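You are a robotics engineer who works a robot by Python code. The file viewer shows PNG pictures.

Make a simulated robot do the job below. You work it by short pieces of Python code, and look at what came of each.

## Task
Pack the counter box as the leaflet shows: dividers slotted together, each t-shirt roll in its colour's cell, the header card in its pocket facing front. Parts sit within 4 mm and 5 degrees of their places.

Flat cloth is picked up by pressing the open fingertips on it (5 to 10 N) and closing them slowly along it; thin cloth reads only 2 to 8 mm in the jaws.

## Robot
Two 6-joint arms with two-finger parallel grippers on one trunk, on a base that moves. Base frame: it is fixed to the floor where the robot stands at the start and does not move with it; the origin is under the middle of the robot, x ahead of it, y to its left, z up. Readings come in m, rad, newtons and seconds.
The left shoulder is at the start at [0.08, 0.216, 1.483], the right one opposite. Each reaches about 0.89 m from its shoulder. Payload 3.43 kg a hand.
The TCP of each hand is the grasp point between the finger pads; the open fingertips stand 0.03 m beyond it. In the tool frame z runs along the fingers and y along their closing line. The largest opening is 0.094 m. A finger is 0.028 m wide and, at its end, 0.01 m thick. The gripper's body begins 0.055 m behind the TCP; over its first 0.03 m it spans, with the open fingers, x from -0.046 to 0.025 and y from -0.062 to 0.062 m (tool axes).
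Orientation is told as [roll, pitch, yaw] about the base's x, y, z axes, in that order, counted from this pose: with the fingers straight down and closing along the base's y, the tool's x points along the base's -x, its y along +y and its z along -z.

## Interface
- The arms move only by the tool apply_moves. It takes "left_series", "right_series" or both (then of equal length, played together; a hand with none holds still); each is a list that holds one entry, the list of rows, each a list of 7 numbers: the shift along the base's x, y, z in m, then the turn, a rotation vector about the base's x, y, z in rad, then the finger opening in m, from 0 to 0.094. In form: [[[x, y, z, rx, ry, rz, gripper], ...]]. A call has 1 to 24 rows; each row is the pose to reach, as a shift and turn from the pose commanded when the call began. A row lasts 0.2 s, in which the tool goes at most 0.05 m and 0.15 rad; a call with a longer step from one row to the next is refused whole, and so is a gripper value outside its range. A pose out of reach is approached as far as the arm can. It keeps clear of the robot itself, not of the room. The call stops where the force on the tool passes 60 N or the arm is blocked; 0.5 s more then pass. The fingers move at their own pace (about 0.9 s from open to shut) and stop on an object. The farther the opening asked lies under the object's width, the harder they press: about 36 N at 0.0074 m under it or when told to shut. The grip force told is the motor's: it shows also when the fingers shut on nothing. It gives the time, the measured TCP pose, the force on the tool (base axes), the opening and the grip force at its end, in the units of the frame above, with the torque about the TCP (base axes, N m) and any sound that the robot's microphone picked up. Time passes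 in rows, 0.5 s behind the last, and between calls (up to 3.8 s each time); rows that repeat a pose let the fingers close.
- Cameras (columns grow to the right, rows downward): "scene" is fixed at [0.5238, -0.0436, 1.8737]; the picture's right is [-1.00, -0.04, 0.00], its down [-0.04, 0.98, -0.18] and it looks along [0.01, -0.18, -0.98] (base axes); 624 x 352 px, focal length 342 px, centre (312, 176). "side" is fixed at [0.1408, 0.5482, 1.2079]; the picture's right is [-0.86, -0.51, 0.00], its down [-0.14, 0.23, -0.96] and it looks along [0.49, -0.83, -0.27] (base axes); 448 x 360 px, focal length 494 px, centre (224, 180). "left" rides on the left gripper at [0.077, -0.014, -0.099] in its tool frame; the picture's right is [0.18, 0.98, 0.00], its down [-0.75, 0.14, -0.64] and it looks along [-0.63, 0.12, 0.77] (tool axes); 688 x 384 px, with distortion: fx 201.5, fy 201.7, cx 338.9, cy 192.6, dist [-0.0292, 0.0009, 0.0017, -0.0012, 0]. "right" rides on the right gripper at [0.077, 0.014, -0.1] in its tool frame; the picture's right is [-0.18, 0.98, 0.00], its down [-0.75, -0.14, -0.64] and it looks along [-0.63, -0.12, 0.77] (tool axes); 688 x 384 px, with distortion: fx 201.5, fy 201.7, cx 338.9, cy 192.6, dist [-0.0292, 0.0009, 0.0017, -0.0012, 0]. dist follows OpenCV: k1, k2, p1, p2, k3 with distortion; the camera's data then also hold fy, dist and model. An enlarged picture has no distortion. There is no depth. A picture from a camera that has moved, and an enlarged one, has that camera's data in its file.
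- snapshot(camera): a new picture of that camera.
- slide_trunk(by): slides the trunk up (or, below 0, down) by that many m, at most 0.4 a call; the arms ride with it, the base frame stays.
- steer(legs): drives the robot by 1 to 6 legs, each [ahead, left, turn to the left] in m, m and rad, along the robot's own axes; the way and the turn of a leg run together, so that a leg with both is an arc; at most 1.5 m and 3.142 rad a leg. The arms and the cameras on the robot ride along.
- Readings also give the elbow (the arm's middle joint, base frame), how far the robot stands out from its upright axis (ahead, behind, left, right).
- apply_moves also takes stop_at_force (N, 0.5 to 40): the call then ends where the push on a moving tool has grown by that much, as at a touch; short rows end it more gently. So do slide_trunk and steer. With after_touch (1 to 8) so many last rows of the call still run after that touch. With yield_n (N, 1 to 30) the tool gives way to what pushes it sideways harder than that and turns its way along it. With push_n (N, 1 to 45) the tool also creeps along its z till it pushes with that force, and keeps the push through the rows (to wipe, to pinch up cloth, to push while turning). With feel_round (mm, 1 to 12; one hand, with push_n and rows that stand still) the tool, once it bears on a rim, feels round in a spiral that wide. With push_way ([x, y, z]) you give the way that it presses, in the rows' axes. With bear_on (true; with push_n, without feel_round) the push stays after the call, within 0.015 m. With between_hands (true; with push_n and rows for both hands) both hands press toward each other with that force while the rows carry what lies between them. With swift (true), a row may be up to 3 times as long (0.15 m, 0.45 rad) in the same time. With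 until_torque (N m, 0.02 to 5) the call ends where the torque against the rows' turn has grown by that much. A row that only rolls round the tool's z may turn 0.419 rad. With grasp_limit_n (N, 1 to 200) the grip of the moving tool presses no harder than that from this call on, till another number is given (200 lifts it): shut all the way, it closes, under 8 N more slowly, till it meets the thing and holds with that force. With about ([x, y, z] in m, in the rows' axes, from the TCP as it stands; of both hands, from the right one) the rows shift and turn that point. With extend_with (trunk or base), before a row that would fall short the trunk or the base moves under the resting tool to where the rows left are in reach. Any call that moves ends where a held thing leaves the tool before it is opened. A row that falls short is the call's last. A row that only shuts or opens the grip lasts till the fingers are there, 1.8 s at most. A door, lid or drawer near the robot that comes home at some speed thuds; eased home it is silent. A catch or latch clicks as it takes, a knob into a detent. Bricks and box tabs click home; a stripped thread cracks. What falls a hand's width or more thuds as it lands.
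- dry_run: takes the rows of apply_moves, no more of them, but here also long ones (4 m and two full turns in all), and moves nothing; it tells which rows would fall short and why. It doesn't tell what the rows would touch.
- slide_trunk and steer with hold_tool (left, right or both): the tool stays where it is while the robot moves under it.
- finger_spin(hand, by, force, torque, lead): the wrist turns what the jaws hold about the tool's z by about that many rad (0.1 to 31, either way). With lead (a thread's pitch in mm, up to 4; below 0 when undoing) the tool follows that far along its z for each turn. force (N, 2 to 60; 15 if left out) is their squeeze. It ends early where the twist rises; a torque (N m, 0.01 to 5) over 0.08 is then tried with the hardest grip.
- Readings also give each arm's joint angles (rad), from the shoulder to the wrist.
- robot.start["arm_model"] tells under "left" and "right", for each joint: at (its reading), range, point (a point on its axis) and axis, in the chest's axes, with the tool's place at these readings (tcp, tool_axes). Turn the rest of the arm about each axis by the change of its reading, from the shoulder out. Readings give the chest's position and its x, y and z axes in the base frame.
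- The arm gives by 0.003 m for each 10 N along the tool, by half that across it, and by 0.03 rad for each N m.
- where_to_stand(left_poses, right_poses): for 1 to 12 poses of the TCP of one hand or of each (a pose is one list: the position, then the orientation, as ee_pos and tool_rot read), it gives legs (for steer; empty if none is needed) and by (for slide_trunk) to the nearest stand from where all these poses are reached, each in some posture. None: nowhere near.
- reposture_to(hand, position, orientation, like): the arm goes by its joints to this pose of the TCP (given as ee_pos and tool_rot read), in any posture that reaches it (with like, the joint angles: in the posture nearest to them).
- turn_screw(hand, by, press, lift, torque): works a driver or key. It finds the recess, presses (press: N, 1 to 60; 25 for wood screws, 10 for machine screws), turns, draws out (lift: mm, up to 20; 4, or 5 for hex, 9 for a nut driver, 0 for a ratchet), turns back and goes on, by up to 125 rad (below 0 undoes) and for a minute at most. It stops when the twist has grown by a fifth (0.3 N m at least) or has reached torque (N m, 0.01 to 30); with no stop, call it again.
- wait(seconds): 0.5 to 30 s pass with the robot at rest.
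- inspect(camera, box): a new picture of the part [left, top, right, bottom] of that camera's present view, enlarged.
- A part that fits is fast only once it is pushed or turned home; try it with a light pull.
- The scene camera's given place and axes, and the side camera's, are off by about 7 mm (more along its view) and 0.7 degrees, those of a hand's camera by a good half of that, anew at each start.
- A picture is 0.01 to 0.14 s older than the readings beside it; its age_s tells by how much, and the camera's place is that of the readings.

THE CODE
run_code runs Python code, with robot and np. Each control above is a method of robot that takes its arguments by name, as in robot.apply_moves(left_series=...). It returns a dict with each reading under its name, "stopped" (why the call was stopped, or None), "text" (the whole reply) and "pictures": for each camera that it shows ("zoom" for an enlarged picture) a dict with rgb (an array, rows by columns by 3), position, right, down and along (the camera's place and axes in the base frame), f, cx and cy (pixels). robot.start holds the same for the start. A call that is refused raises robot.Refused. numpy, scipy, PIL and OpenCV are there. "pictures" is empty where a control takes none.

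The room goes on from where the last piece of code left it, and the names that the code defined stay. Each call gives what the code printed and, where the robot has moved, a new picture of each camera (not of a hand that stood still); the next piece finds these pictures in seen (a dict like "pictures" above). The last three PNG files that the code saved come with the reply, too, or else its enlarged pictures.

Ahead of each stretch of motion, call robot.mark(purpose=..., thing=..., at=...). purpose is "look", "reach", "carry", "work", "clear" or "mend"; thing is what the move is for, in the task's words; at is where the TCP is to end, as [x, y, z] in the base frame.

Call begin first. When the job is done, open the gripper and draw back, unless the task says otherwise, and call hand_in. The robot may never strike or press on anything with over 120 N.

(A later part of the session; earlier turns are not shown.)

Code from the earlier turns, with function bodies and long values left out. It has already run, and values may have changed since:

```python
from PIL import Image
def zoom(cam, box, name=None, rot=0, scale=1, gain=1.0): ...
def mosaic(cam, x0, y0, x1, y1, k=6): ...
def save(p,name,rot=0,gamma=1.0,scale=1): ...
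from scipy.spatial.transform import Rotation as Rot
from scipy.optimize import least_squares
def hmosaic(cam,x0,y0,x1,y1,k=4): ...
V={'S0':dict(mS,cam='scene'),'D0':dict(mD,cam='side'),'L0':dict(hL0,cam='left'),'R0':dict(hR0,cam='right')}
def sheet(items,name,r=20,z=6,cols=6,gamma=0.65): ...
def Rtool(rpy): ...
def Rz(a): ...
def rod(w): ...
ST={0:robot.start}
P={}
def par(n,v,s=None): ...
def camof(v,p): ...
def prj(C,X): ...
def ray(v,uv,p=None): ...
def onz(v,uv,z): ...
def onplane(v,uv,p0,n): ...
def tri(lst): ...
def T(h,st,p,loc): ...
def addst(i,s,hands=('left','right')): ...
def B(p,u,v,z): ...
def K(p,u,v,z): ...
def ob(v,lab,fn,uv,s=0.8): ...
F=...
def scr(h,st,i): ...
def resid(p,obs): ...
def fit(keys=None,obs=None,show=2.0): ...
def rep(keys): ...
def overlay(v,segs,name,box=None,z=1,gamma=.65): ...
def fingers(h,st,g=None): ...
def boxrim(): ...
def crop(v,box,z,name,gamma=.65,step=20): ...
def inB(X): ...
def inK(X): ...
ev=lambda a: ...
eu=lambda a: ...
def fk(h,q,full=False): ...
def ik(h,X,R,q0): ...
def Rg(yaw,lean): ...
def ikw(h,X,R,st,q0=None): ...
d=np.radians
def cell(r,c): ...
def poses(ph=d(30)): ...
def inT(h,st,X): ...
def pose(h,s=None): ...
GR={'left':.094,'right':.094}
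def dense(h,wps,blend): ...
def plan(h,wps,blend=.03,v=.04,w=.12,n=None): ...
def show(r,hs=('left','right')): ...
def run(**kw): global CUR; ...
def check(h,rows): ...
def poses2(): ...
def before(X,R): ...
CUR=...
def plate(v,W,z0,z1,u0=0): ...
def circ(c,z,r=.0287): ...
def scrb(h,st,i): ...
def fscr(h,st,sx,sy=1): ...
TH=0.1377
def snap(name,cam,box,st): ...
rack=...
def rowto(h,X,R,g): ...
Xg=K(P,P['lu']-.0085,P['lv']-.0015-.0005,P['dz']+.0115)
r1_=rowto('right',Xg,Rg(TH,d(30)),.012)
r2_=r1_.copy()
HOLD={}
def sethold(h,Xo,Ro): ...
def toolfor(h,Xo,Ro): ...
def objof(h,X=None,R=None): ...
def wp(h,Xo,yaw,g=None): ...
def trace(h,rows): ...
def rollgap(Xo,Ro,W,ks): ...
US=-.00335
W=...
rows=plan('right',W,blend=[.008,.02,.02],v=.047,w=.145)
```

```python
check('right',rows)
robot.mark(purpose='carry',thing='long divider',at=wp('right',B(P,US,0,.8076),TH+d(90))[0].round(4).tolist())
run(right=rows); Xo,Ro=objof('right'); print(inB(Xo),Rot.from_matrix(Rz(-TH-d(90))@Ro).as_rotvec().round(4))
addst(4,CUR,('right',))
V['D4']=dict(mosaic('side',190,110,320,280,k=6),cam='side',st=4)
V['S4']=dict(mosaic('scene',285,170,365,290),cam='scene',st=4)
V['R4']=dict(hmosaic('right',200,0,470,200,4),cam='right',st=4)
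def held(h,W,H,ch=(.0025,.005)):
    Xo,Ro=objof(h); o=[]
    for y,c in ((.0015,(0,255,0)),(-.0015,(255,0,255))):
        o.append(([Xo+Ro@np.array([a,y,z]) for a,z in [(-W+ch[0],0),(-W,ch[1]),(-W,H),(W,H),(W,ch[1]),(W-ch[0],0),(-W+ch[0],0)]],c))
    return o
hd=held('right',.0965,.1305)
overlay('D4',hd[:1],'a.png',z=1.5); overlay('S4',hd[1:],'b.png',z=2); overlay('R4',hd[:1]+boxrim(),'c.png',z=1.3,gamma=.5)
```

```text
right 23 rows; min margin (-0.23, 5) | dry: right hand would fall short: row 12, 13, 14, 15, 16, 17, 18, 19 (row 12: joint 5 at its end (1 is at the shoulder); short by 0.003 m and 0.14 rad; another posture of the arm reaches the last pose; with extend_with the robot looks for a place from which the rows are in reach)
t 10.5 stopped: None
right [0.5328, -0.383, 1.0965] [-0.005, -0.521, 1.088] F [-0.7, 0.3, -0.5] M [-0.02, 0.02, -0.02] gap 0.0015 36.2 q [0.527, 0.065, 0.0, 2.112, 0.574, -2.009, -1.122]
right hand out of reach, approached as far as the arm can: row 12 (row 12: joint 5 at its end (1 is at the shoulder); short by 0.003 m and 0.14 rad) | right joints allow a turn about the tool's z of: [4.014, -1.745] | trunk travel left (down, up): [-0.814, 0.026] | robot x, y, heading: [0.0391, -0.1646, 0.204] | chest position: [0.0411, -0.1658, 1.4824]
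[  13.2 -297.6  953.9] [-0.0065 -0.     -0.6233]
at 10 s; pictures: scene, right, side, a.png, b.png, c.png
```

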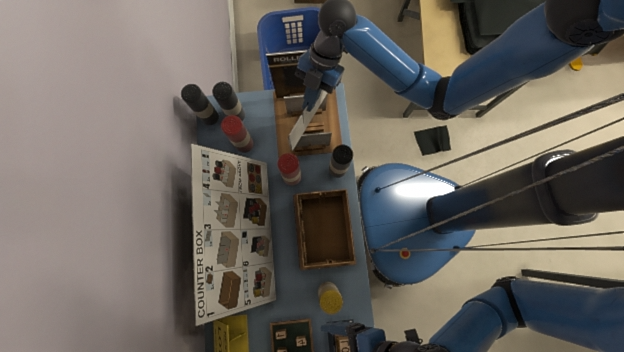

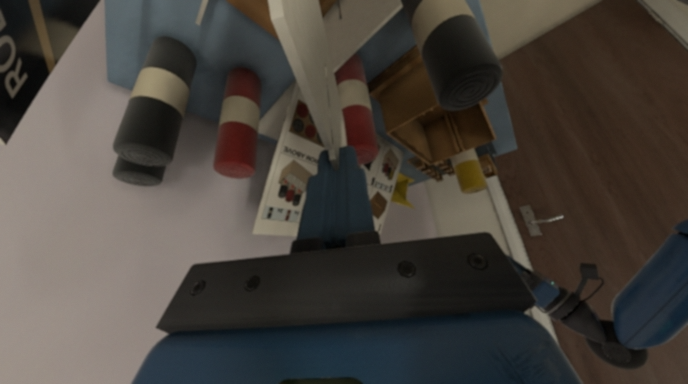

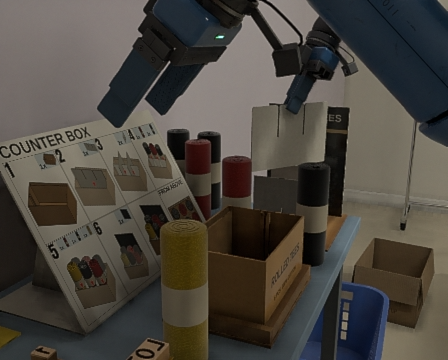

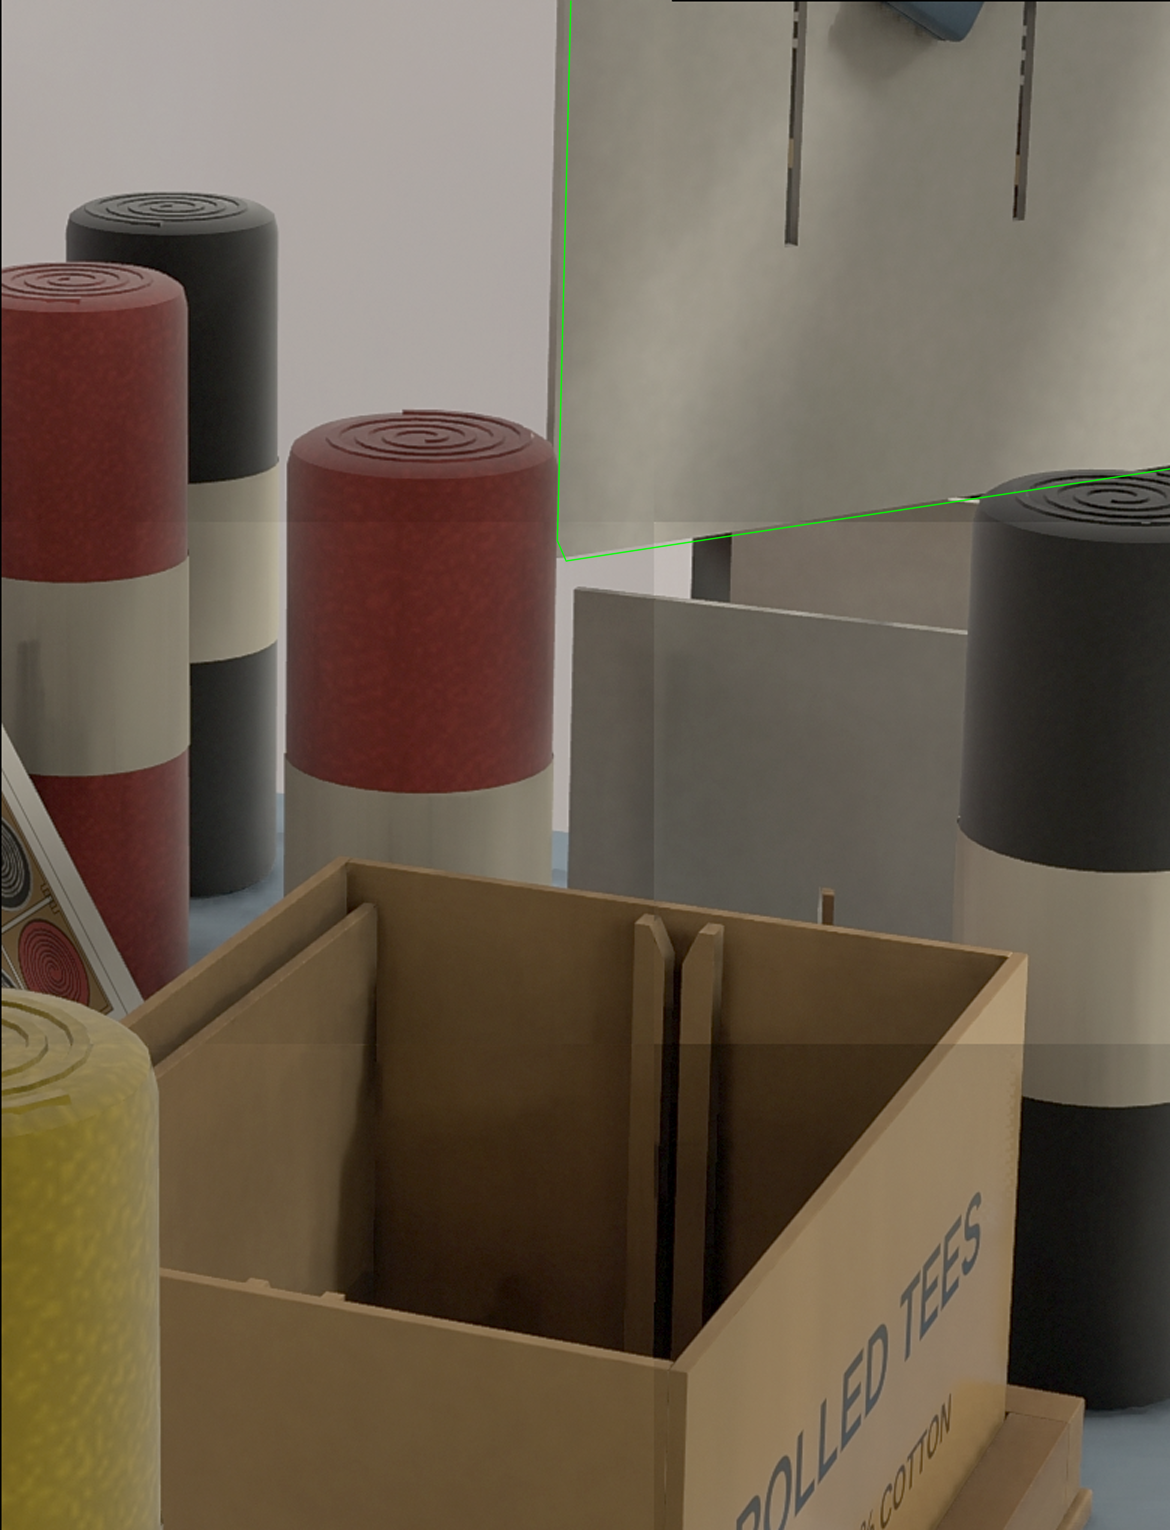

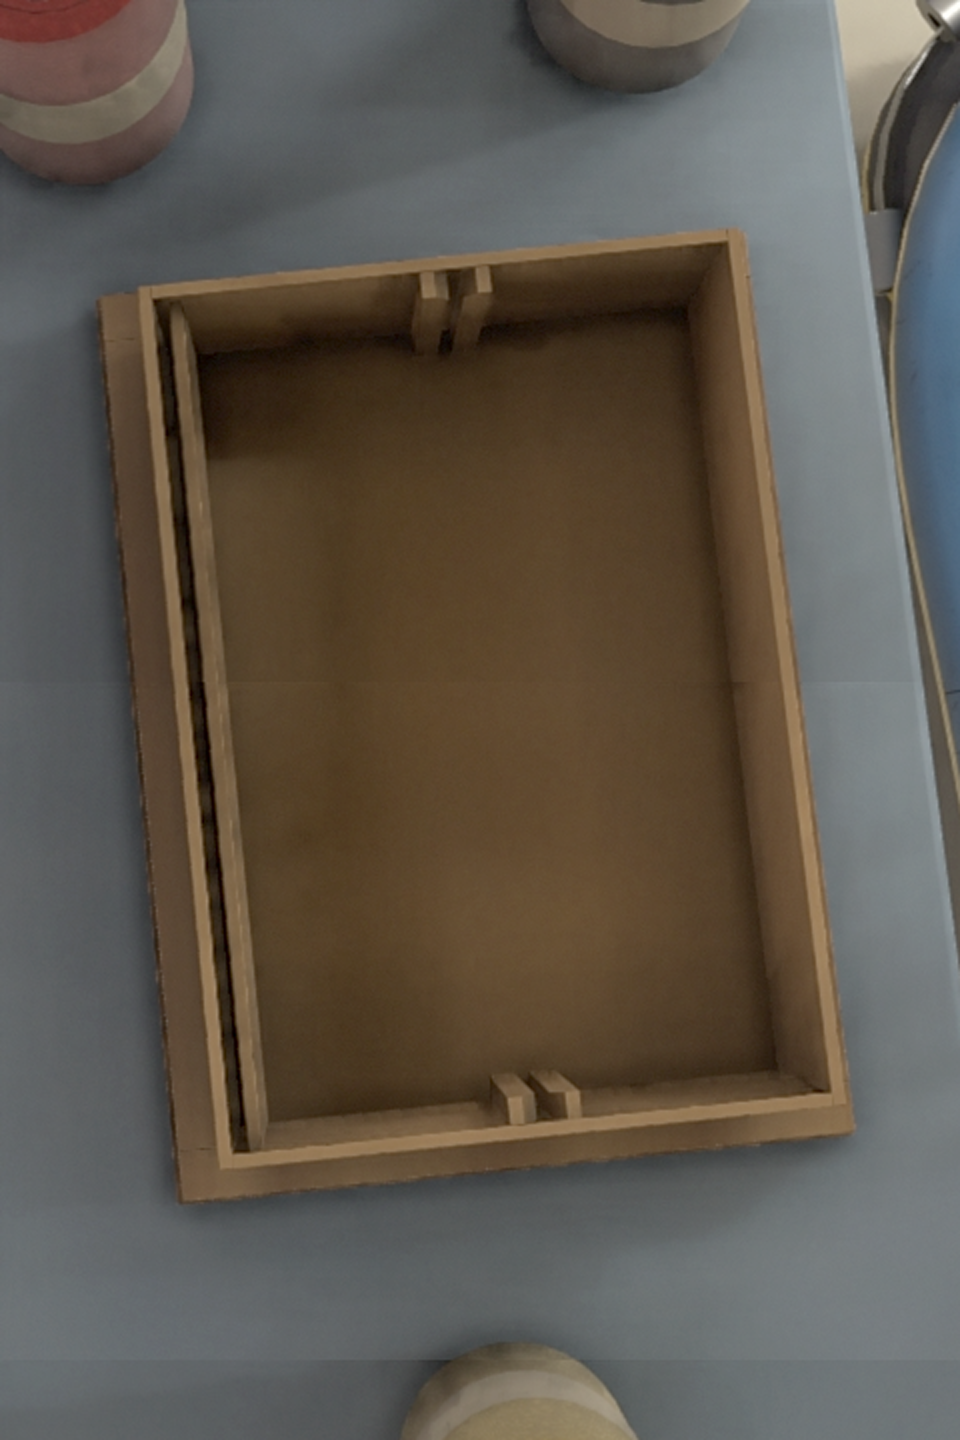

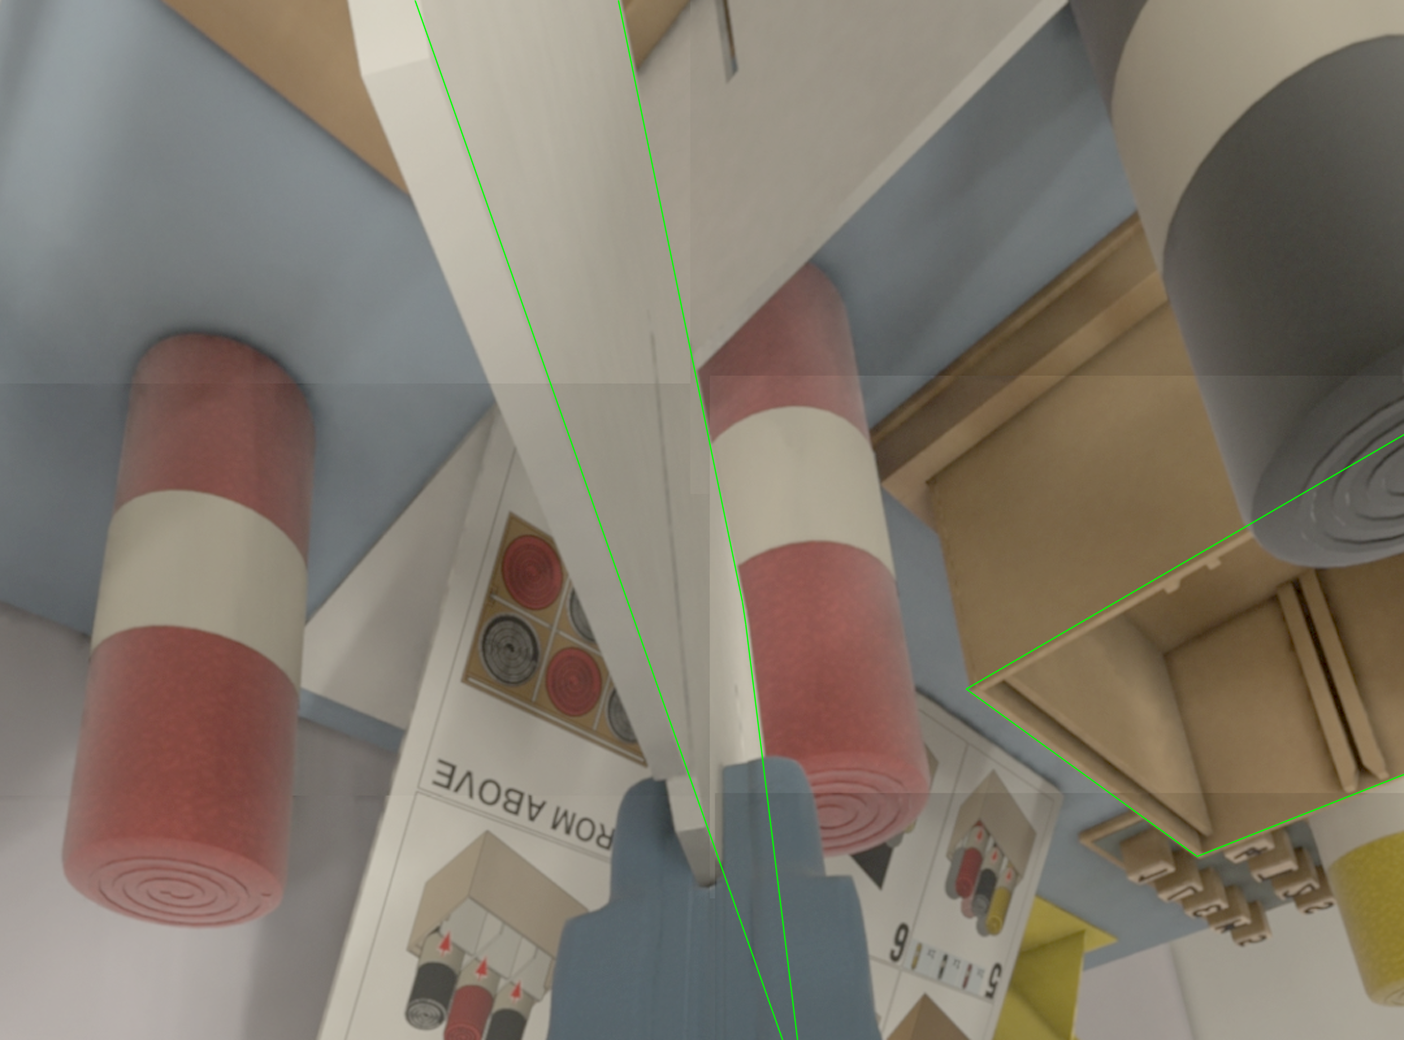

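```python
def margins(h,rows,dz=0):
    X0,Rc=pose(h); cp=np.array(CUR['chest position'])+[0,0,dz]; CA=np.array(CUR['chest axes']).T; q=CUR[h+'_joint angles']; o=[]
    for r in rows:
        q,m,j=ik(h,CA.T@(X0+r[:3]-cp),CA.T@rod(r[3:6])@Rc,q); o.append((round(float(m),2),j))
    return o
def check(h,rows):
    o=margins(h,rows); t=robot.dry_run(**{h+'_series':[np.array(rows).round(5).tolist()]})['text']
    print(h,len(rows),'rows; min margin',min(o),'| dry:',t[:300])
    assert 'every row is in reach' in t, 'not in reach'
def wpt(h,Xo,yaw,tilt,dirn,g=None): return toolfor(h,Xo,rod(-tilt*ev(dirn))@Rz(yaw))+(g,)
for tl in (12,16,20):
    W=[wpt('right',B(P,.012,-.275,.956),TH+d(82),d(tl),TH),wpt('right',B(P,.008,-.15,.948),TH+d(88),d(tl*.6),TH),wp('right',B(P,US,0,.940),TH+d(90)),wp('right',B(P,US,0,.929),TH+d(90))]
    rows=plan('right',W,blend=[.02,.05,.02],v=.04,w=.12)
    print(tl,margins('right',rows)); print([round(rollgap(Xo,Ro,.0965,['k1','r1'])*1e3) for Xo,Ro in trace('right',rows)]); print([inB(Xo-.0965*Ro[:,0])[1:].round().tolist() for Xo,Ro in trace('right',rows)])
```

```text
12 [(-0.01, 5), (-0.02, 5), (-0.03, 5), (-0.04, 5), (-0.05, 5), (-0.05, 5), (-0.02, 5), (-0.0, 5), (0.02, 5), (0.05, 5), (0.07, 5), (0.1, 5), (0.12, 5), (0.15, 5)]
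[16, 13, 12, 16, 23, 34, 41, 45, 42, 40, 40, 57, 74, 78]
[[-377.0, 953.0], [-378.0, 952.0], [-378.0, 952.0], [-376.0, 952.0], [-370.0, 952.0], [-347.0, 952.0], [-310.0, 950.0], [-273.0, 949.0], [-236.0, 947.0], [-200.0, 945.0], [-163.0, 943.0], [-126.0, 941.0], [-101.0, 939.0], [-96.0, 929.0]]
16 [(-0.01, 5), (-0.0, 5), (-0.0, 5), (0.0, 5), (0.0, 5), (0.01, 5), (0.02, 5), (0.04, 5), (0.06, 5), (0.07, 5), (0.09, 5), (0.1, 5), (0.12, 5), (0.15, 5)]
[16, 13, 13, 16, 22, 33, 40, 45, 43, 40, 40, 57, 74, 78]
[[-377.0, 953.0], [-378.0, 952.0], [-378.0, 950.0], [-377.0, 950.0], [-371.0, 951.0], [-352.0, 952.0], [-314.0, 950.0], [-277.0, 948.0], [-239.0, 947.0], [-202.0, 945.0], [-164.0, 943.0], [-126.0, 941.0], [-102.0, 939.0], [-96.0, 929.0]]
20 [(-0.0, 5), (0.01, 5), (0.02, 5), (0.04, 5), (0.05, 5), (0.06, 5), (0.07, 5), (0.09, 5), (0.09, 5), (0.1, 5), (0.1, 5), (0.11, 5), (0.12, 5), (0.15, 5)]
[16, 14, 13, 15, 21, 31, 40, 45, 43, 40, 40, 56, 74, 78]
[[-377.0, 953.0], [-378.0, 951.0], [-379.0, 949.0], [-378.0, 949.0], [-374.0, 949.0], [-358.0, 951.0], [-320.0, 950.0], [-281.0, 948.0], [-243.0, 947.0], [-204.0, 945.0], [-166.0, 943.0], [-127.0, 941.0], [-102.0, 939.0], [-96.0, 929.0]]
at 10 s; pictures: none, as the robot has not moved
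```

```python
check('right',rows)
run(right=rows); Xo,Ro=objof('right'); print(inB(Xo),Rot.from_matrix(Rz(-TH-d(90))@Ro).as_rotvec().round(4))
addst(5,CUR,('right',))
V['D5']=dict(mosaic('side',190,110,320,280,k=6),cam='side',st=5)
V['S5']=dict(mosaic('scene',285,170,365,290),cam='scene',st=5)
V['R5']=dict(hmosaic('right',200,0,470,200,4),cam='right',st=5)
hd=held('right',.0965,.1305)
overlay('D5',hd[:1],'a.png',z=1.5); overlay('S5',hd[1:],'b.png',z=2); overlay('R5',hd[:1]+boxrim(),'c.png',z=1.3,gamma=.5)
```

```text
right 14 rows; min margin (-0.0, 5) | dry: every row is in reach
t 13.7 stopped: None
right [0.4811, -0.0916, 1.0709] [-0.005, -0.521, 1.708] F [0.2, -0.2, 0.0] M [-0.03, -0.01, -0.04] gap 0.0015 35.6 q [-0.271, 0.115, 0.0, 1.963, 0.508, -1.848, -1.035]
right joints allow a turn about the tool's z of: [4.014, -1.92] | trunk travel left (down, up): [-0.814, 0.026] | robot x, y, heading: [0.039, -0.1646, 0.204] | chest position: [0.0409, -0.1662, 1.4824]
[-3.400e+00  5.000e-01  9.283e+02] [-0.0061 -0.002  -0.0033]
at 14 s; pictures: scene, right, side, a.png, b.png, c.png
```

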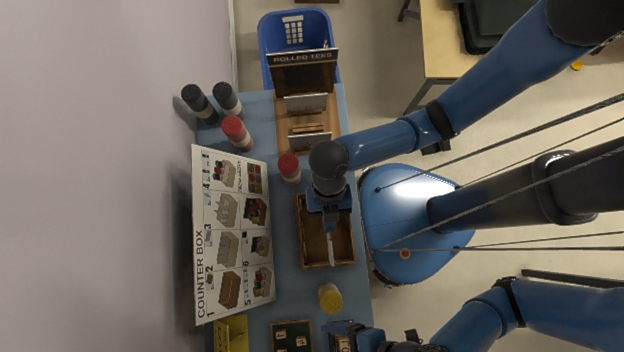

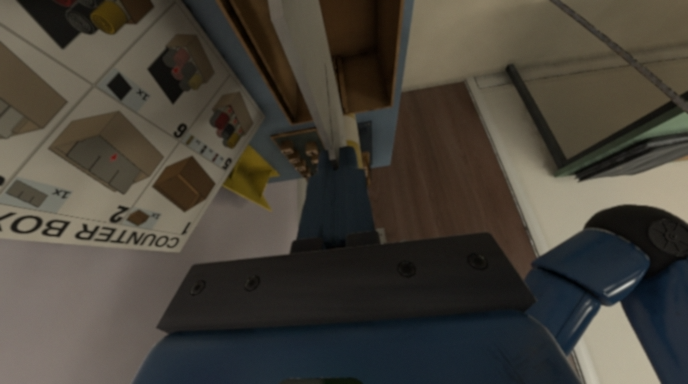

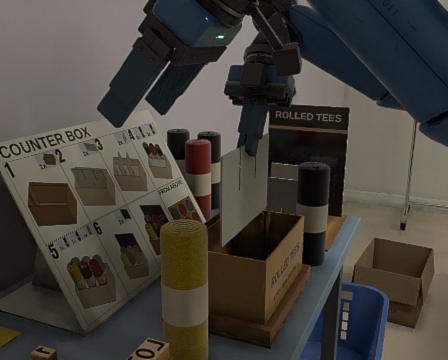

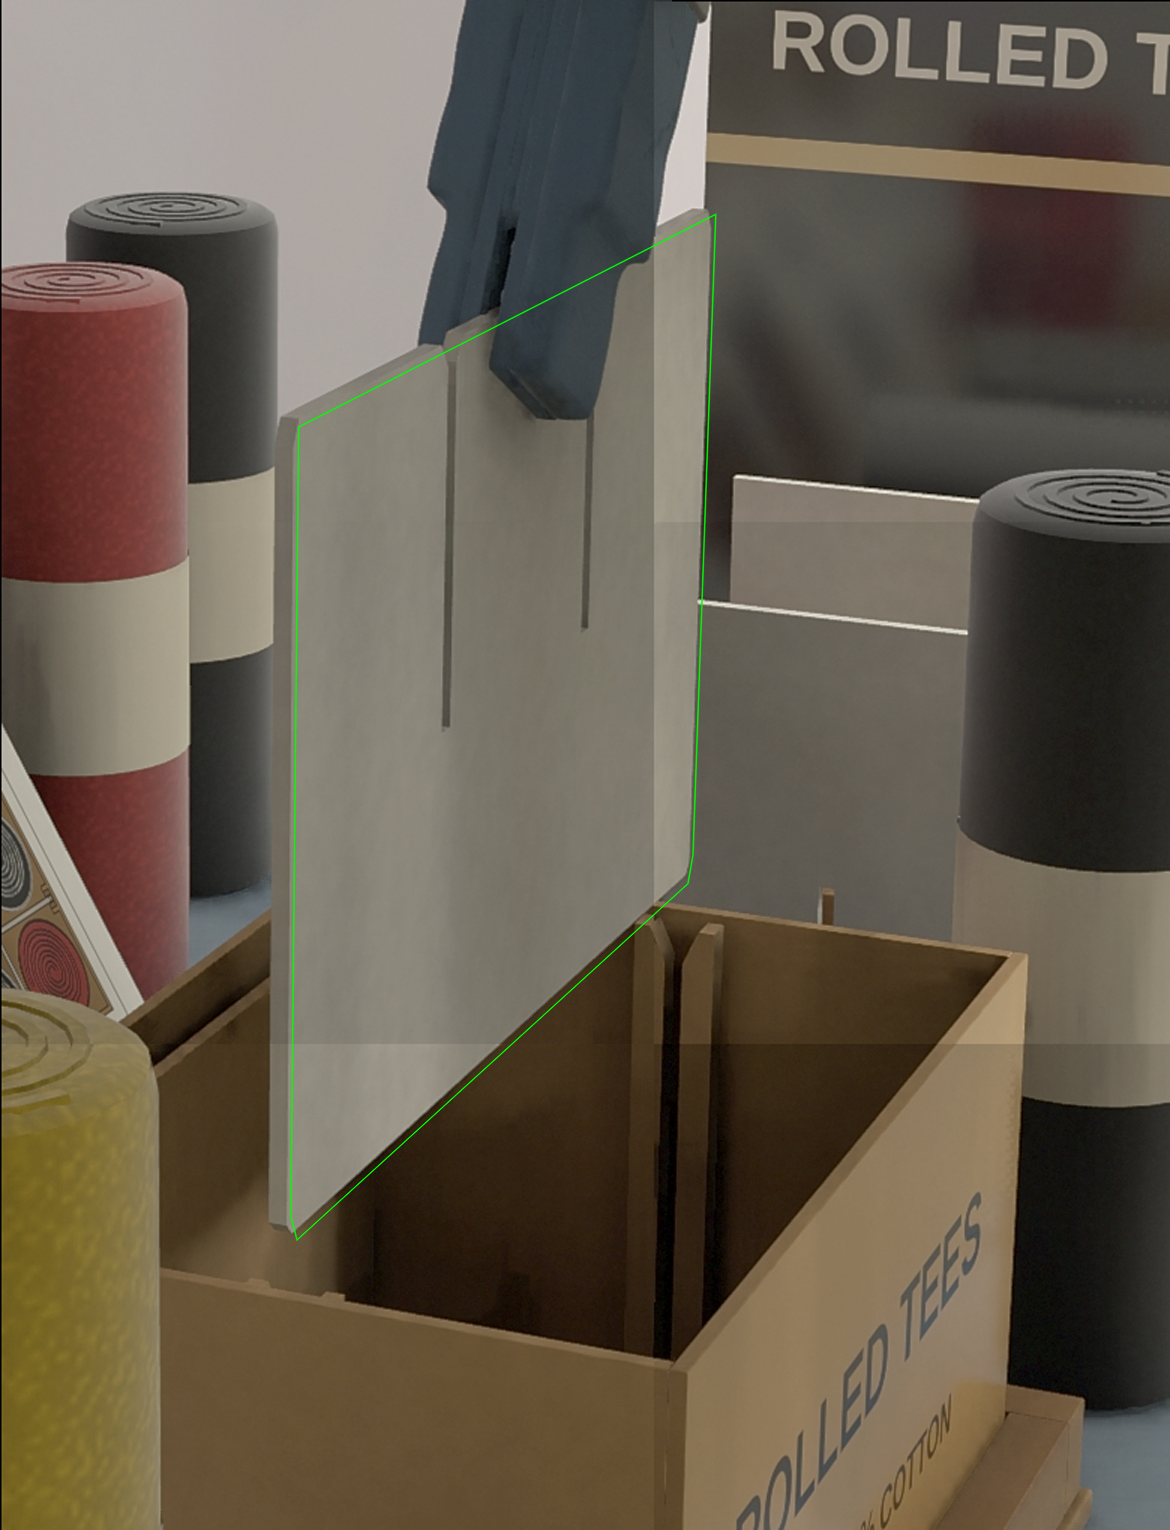

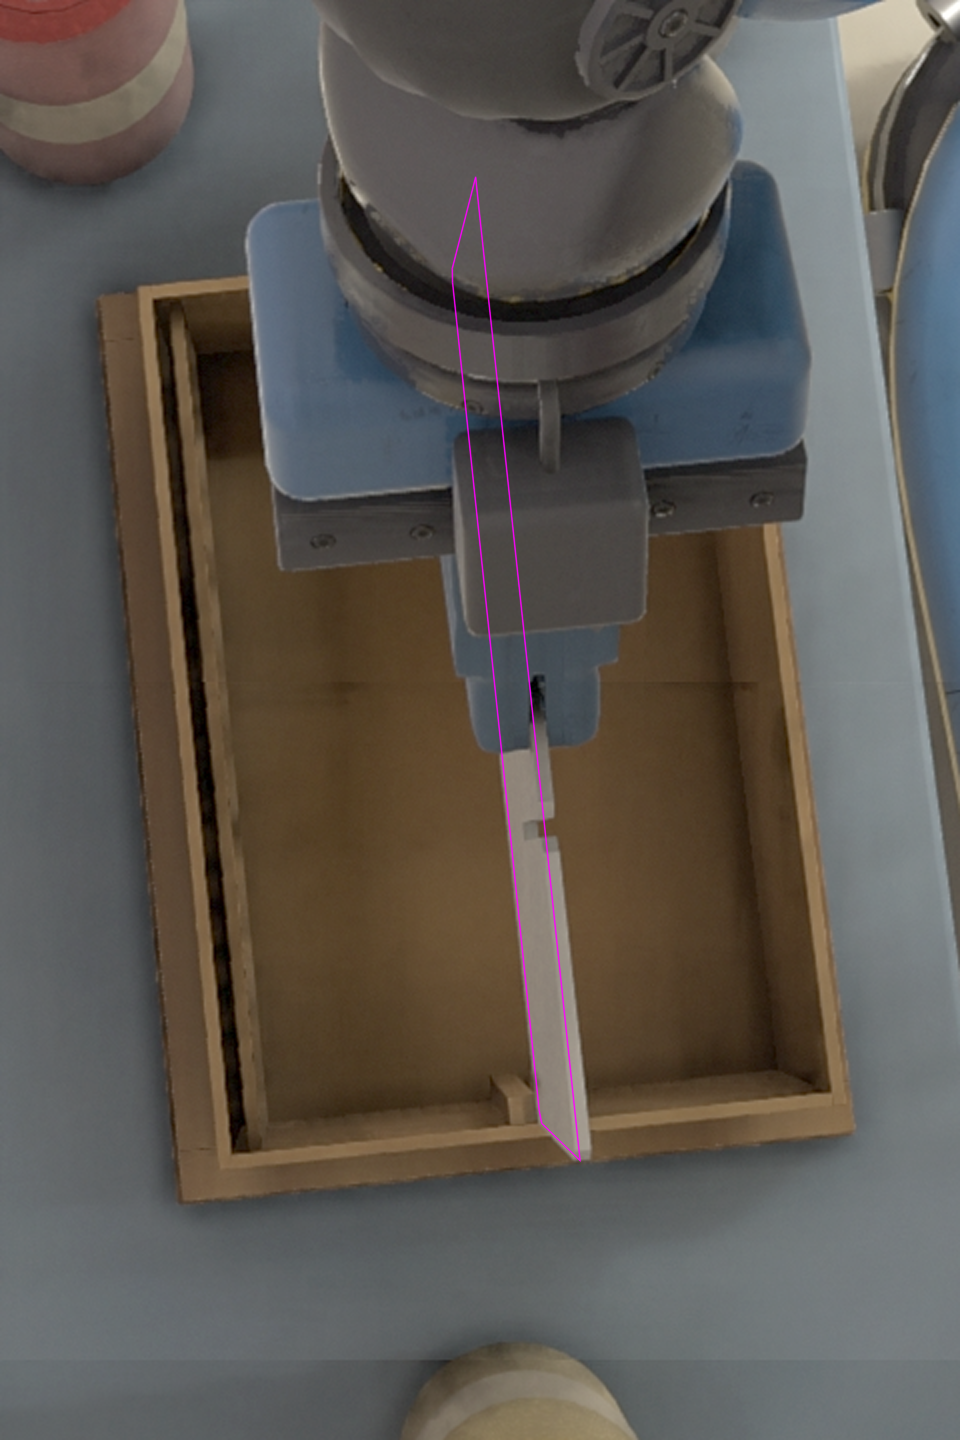

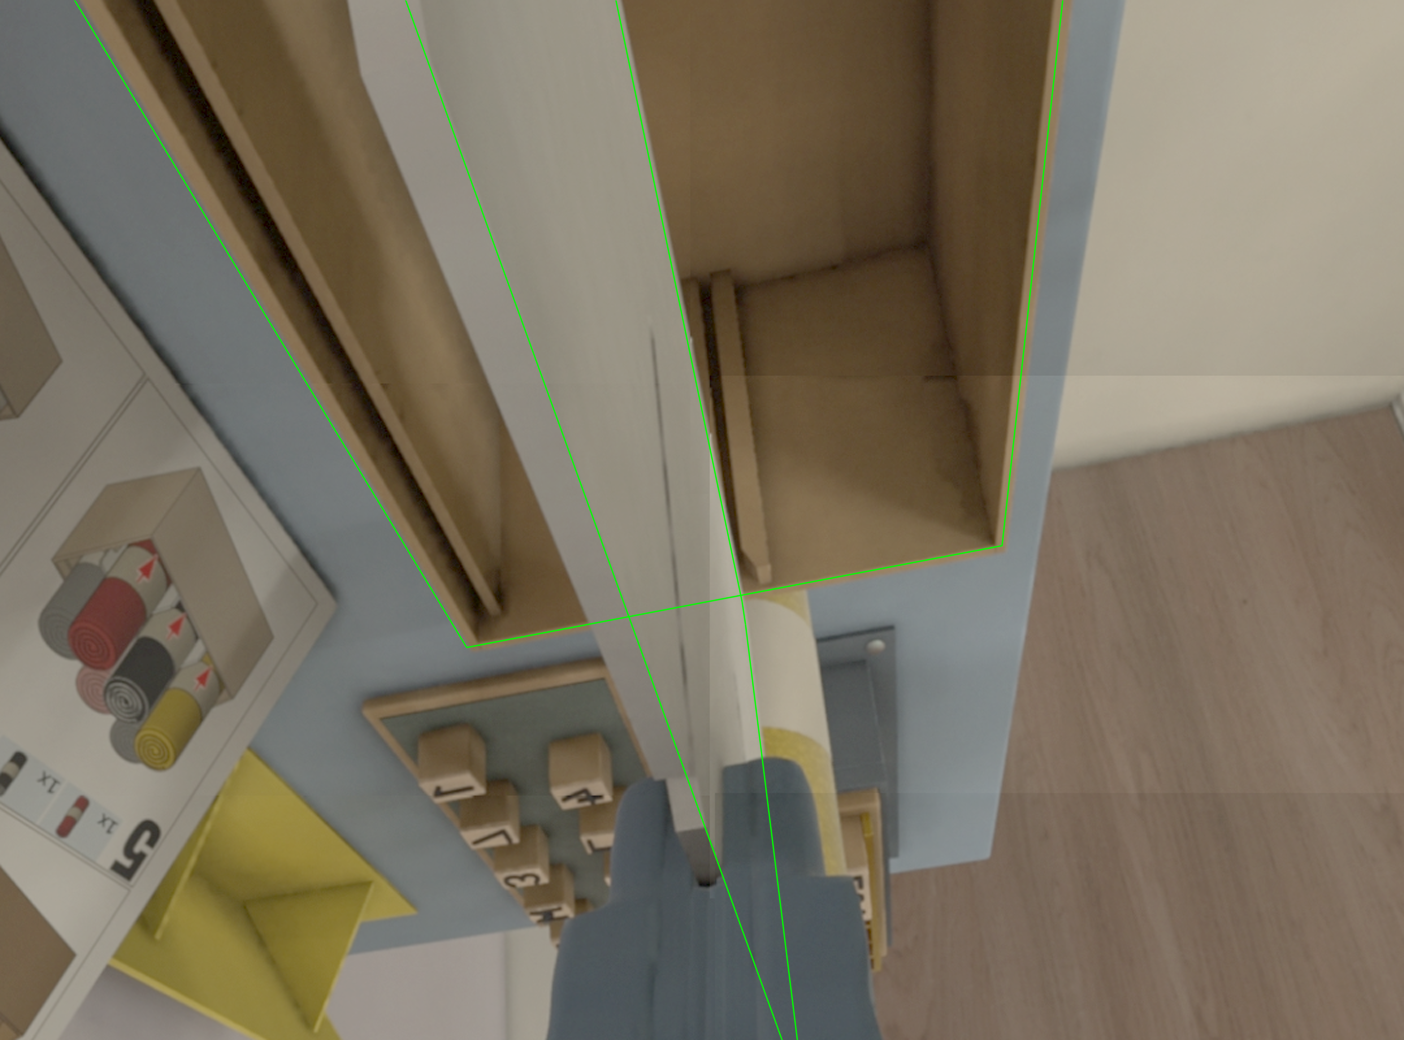

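```python
a=crop('S5',[240,380,300,440],10,None,step=10); b=crop('S5',[240,530,300,590],10,None,step=10)
Image.fromarray(np.hstack([a,b])).save('a.png')
sheet([('S5','s',(161,270.5)),('S5','s',(210.5,266.5)),('S5','s',(331.5,254.5)),('S5','s',(381.5,249.5)),
('D5','ch',(290/1.5,1223/1.5)),('D5','far',(686/1.5,875/1.5)),('D5','slot',(446/1.5,728/1.5)),('D5','slot',(585/1.5,630/1.5)),
('R5','bBL',(466/1.3,651/1.3)),('R5','bFL',(1008/1.3,551/1.3)),('R4','bBR',(967/1.3,690/1.3)),('R4','bBL',(1199/1.3,857/1.3))],'b.png')
```

```text
at 14 s; pictures: a.png, b.png
```

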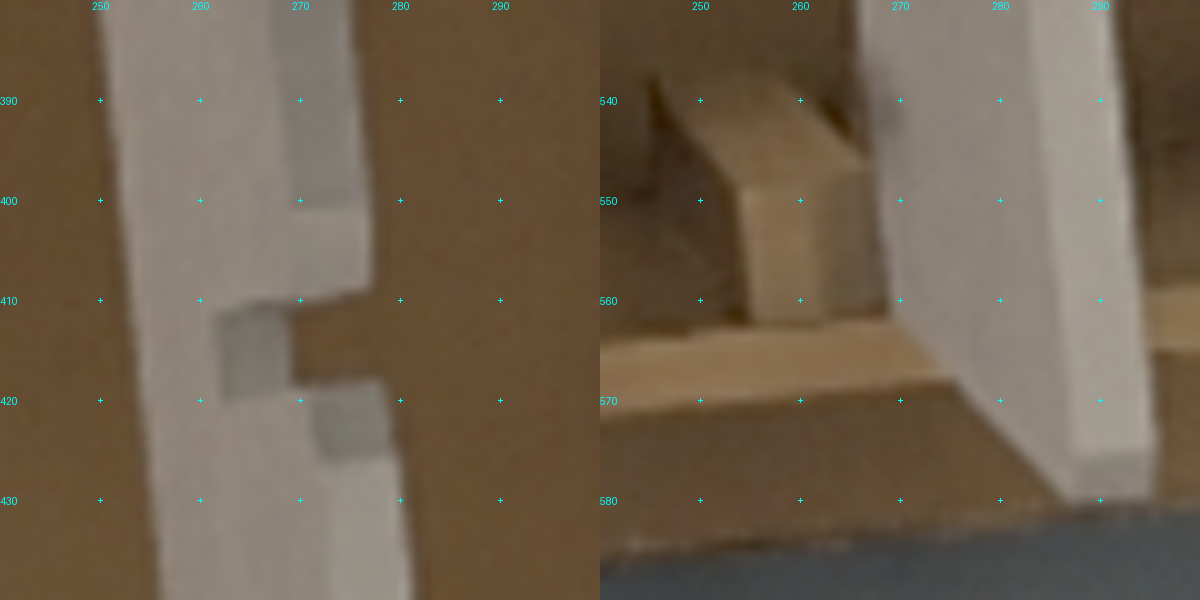

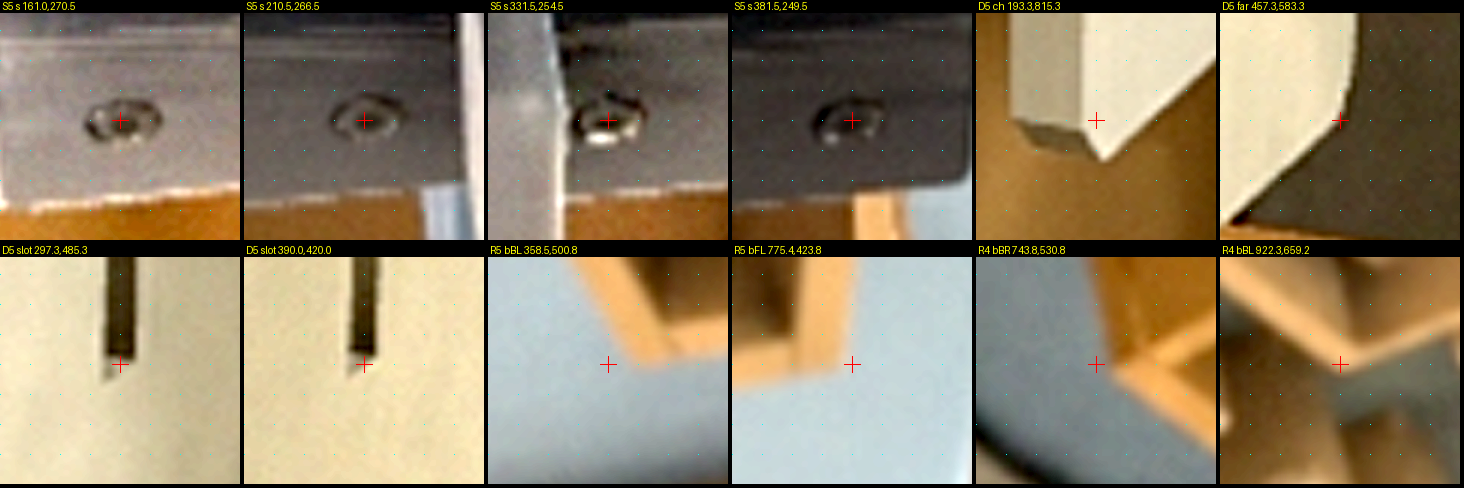

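```python
for i,uv in enumerate([(161.5,270.7),(211.2,266.2),(331.7,254.5),(381,249.6)]): ob('S5',f'sb{i}',scrb('right',5,i),uv)
ob('R5','bBL',F['bBL'],(361.7,501.8)); ob('R5','bFL',F['bFL'],(773.4,424.6)); ob('R4','bBR',F['bBR'],(746.3,532.2)); ob('R4','bBL',F['bBL'],(922.8,661))
for k in list(P):
    if k.startswith(('right2_e','right3_e')): del P[k]
fit(); rep(['bx','by','byaw','bW','bL','bz','rx','ry','ryaw','rz','dz','dW','d1v','d2v','lv','lu','rollz']); rep([k for k in P if '_e' in k and k[-1] in '012'])
def fitobj(X0,R0,items,ps=.004,rs=.03):
    C={v:camof(v,P) for v,_,_ in items}
    def f(x):
        R=rod(x[3:])@R0; X=X0+x[:3]; o=[]
        for v,loc,uv in items:
            loc=np.array(loc,float)
            if loc.ndim==2:
                a,b=prj(C[v],X+R@loc[0]),prj(C[v],X+R@loc[1]); e=(b-a)/np.linalg.norm(b-a); o.append([(np.array(uv)-a)@[-e[1],e[0]]])
            else: o.append(prj(C[v],X+R@loc)-uv)
        return np.r_[np.concatenate(o)/.7,x[:3]/ps,x[3:]/rs]
    s=least_squares(f,np.zeros(6),x_scale=1e-3)
    sd=np.sqrt(np.diag(np.linalg.inv(s.jac.T@s.jac)))
    print('res',(s.fun[:-6]*.7).round(1),'sd',(sd*1e3).round(1))
    return X0+s.x[:3],rod(s.x[3:])@R0
Xo,Ro=objof('right'); H=.1305
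Xf,Rf=fitobj(Xo,Ro,[('S5',(.033,-.0015,H/2),(261.8,415.6)),('S5',(.0942,-.0015,H),(287.7,575.6)),('S5',(.0942,.0015,H),(295.7,574.8)),('S5',(.0283,0,H),(273,400.7)),('S5',(.0377,0,H),(276,426)),
('D5',(.0942,.0015,0),(194.6,822)),('D5',(-.0942,.0015,0),(457.5,583)),('D5',(.0347,.0015,H/2),(294.5,488.5)),('D5',(-.0313,.0015,H/2),(387.3,422.6))])
print(inB(Xo),inB(Xf),Rot.from_matrix(Rz(-P['byaw']-d(90))@Rf).as_rotvec().round(4))
```

```text
it 2 rms 0.61
   R0 bFR [-0.7  1.9]
   R0 k1 [ 8.5 -1.9]
bx=483.5±0.3; by=-81.7±0.3; byaw=138.4±0.9; bW=70.8±0.1; bL=100.6±0.1; bz=921.4±0.4; rx=549.0±0.4; ry=-431.5±0.5; ryaw=137.3±1.3; rz=804.9±0.6; dz=935.4±0.4; dW=63.9±0.1; d1v=91.7±0.4; d2v=-28.6±0.4; lv=31.6±0.4; lu=0.1±0.3; rollz=990.7±0.5
left0_e0=-0.2±0.2; left0_e1=-0.1±0.2; left0_e2=0.8±0.2; right0_e0=-0.3±0.2; right0_e1=-0.2±0.3; right0_e2=0.3±0.2; left1_e0=0.1±0.3; left1_e1=0.1±0.3; left1_e2=-0.1±0.2; right1_e0=0.1±0.2; right1_e1=0.4±0.2; right1_e2=-0.5±0.2; right4_e0=0.2±0.3; right4_e1=-0.1±0.3; right4_e2=-0.1±0.3; right5_e0=0.2±0.2; right5_e1=-0.1±0.2; right5_e2=-0.3±0.3
res [-0.6  0.1 -0.2 -0.5 -0.5 -0.4  0.2  1.1 -0.2  0.1 -0.1  0.8 -0.7  0.8
  0.7 -0.4  0.9 -1.3] sd [0.2 0.2 0.1 1.3 1.8 1.3]
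[-2.800e+00  2.000e-01  9.283e+02] [-2.500e+00  2.000e-01  9.296e+02] [-0.008   0.0012 -0.0047]
at 14 s; pictures: none, as the robot has not moved
```

```python
TH=.138
sethold('right',Xf,Rf)
def orows(h,lst,g=None):
    return np.array([rowto(h,*toolfor(h,X,Rz(y)),GR[h] if g is None else g) for X,y in lst])
def state(h,yaw):
    Xo,Ro=objof(h); print('obj',inB(Xo).tolist(),Rot.from_matrix(Rz(-yaw)@Ro).as_rotvec().round(4))
rows=orows('right',[(B(P,US,0,z),TH+d(90)) for z in (.926,.921,.915,.905,.885,.86,.835,.82,.812,.809,.807)])
check('right',rows)
run(right=rows,stop_at_force=8); state('right',TH+d(90))
```

```text
right 11 rows; min margin (0.16, 5) | dry: every row is in reach
t 19.1 stopped: None
right [0.4834, -0.0917, 0.9504] [0.011, -0.521, 1.706] F [0.4, 0.5, 5.7] M [-0.11, 0.03, -0.07] gap 0.0015 36.0 q [-0.264, 0.059, 0.0, 1.646, 0.492, -1.538, -1.218]
right joints allow a turn about the tool's z of: [4.189, -1.745] | trunk travel left (down, up): [-0.814, 0.026] | robot x, y, heading: [0.039, -0.1646, 0.204] | chest position: [0.0405, -0.1659, 1.4826]
obj [-2.2, -0.2, 809.1] [0.0059 0.0012 0.0017]
at 19 s; pictures: scene, right, side
```

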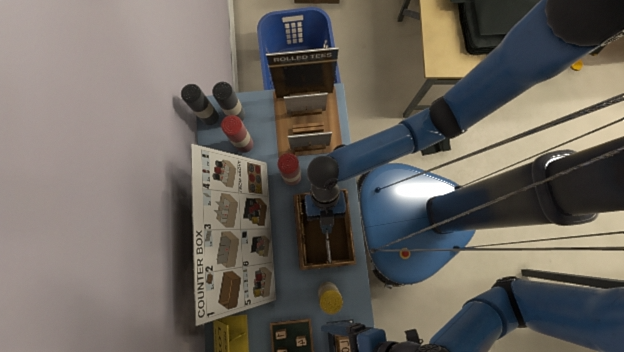

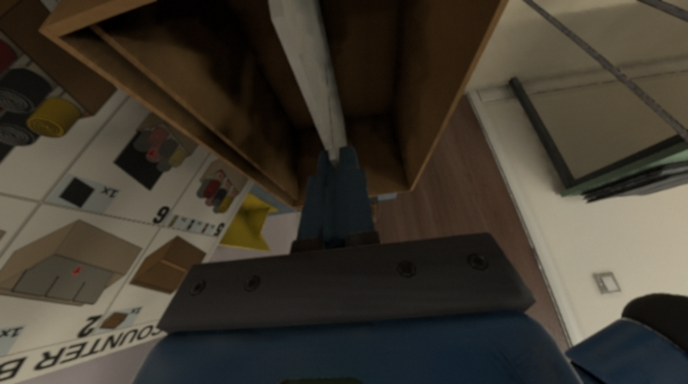

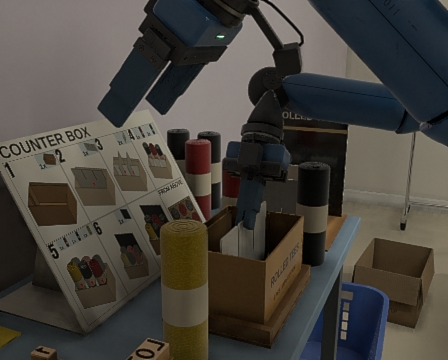

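```python
ST[6]=CUR
V['D6']=dict(mosaic('side',200,185,310,275,k=6),cam='side',st=6)
overlay('D6',held('right',.0965,.1305)[:1]+boxrim(),'a.png',z=2)
R30=Rg(TH,d(30))
Xg=K(P,-.0085,P['d1v']-.0015-.0005,P['dz']+.0112)
X0,Rc=pose('right')
W=[(X0+[0,0,.075],Rc,.022),(B(P,.003,-.16,1.035),Rg(TH+d(35),d(30)),.022),(Xg+[0,0,.075],R30,.022),(Xg,R30,.02)]
rows=plan('right',W,blend=[.03,.05,.03])
print(margins('right',rows))
# hand hull points (tool frame) for clearance checks
def hull(h,g):
    s=1 if h=='right' else -1; o=[]
    def bx(x0,x1,y0,y1,z0,z1,st=.006):
        G=np.meshgrid(*[np.linspace(a,b,max(2,int((b-a)/st)+1)) for a,b in((x0,x1),(y0,y1),(z0,z1))]); o.append(np.stack([q.ravel() for q in G],1))
    for sg in (-1,1):
        bx(-.014,.014,*sorted([sg*g/2,sg*(g/2+.0105)]),.005,.03,.004); bx(-.014,.014,*sorted([sg*g/2,sg*(g/2+.016)]),-.055,.005)
    bx(-.025,.025,-.048,.048,-.107,-.055); bx(-.047,-.025,-.017,.017,-.105,-.066); bx(-.035,.035,-.035,.035,-.24,-.107,.012)
    c=np.array([.088,s*.016,-.113]); A=rod([0,-.69,0])
    G=np.meshgrid(*[np.linspace(-.014,.014,5)]*3); o.append(c+np.stack([q.ravel() for q in G],1)@A.T)
    return np.vstack(o)
ROLLS={k:np.r_[F[k](P)[:2],P['rollz']] for k in ['k1','k2','k3','r1','r2','y1']}
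SLABS={'card':(K(P,0,-.0935,0),TH,.095,.003,1.0655),'d1':(K(P,0,.0902,0),TH,.064,.0015,.9355),'d2':(K(P,0,-.030,0),TH,.064,.0015,.9355),'box':(B(P,0,0,0),TH,.071,.101,.9215),'dl':(B(P,US,0,0),TH,.0015,.097,.939)}
def dist(Q,skip=()):
    o={}
    for k,c in ROLLS.items():
        if k in skip: continue
        a=np.linalg.norm(Q[:,:2]-c[:2],axis=1)-.029; b=Q[:,2]-c[2]
        o[k]=(np.hypot(np.maximum(a,0),np.maximum(b,0))+np.minimum(np.maximum(a,b),0)).min()
    for k,(c,y,hu,hv,top) in SLABS.items():
        if k in skip: continue
        q=(Q-c)@Rz(y); e=np.stack([np.abs(q[:,0])-hu,np.abs(q[:,1])-hv,q[:,2]-top],1)
        o[k]=(np.linalg.norm(np.maximum(e,0),axis=1)+np.minimum(e.max(1),0)).min()
    k=min(o,key=o.get); return int(round(o[k]*1e3)),k
def clear(h,rows,skip=(),obj=None):
    X0,Rc=pose(h); rr=np.vstack([np.r_[np.zeros(6),rows[0][6]],rows]); a=[];b=[]
    for i in range(len(rows)):
        ma=[];mb=[]
        for t in (.33,.67,1):
            r=rr[i]*(1-t)+rr[i+1]*t; X=X0+r[:3]; R=rod(r[3:6])@Rc
            ma.append(dist(X+hull(h,max(r[6],CUR[h+'_finger_gap'] if obj is not None else 0))@R.T,skip))
            if obj is not None:
                Xo,Ro=objof(h,X,R); mb.append(dist(Xo+obj@Ro.T,skip))
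        a.append(min(ma)); 
        if mb: b.append(min(mb))
    print('hand',a)
    if b: print('load',b)
clear('right',rows,skip=('dl',))
```

```text
[(0.44, 5), (0.36, 5), (0.3, 5), (0.31, 5), (0.34, 5), (0.37, 5), (0.39, 5), (0.42, 5), (0.44, 3), (0.42, 3), (0.4, 3), (0.39, 3), (0.39, 3), (0.39, 3), (0.41, 3), (0.5, 3), (0.58, 3), (0.62, 3)]
hand [(0, 'box'), (18, 'box'), (46, 'box'), (69, 'box'), (73, 'box'), (74, 'box'), (64, 'r1'), (52, 'r1'), (41, 'r1'), (32, 'r1'), (28, 'r1'), (28, 'r1'), (33, 'r1'), (35, 'r1'), (40, 'r1'), (20, 'd1'), (8, 'd1'), (8, 'd1')]
at 19 s; pictures: a.png
```

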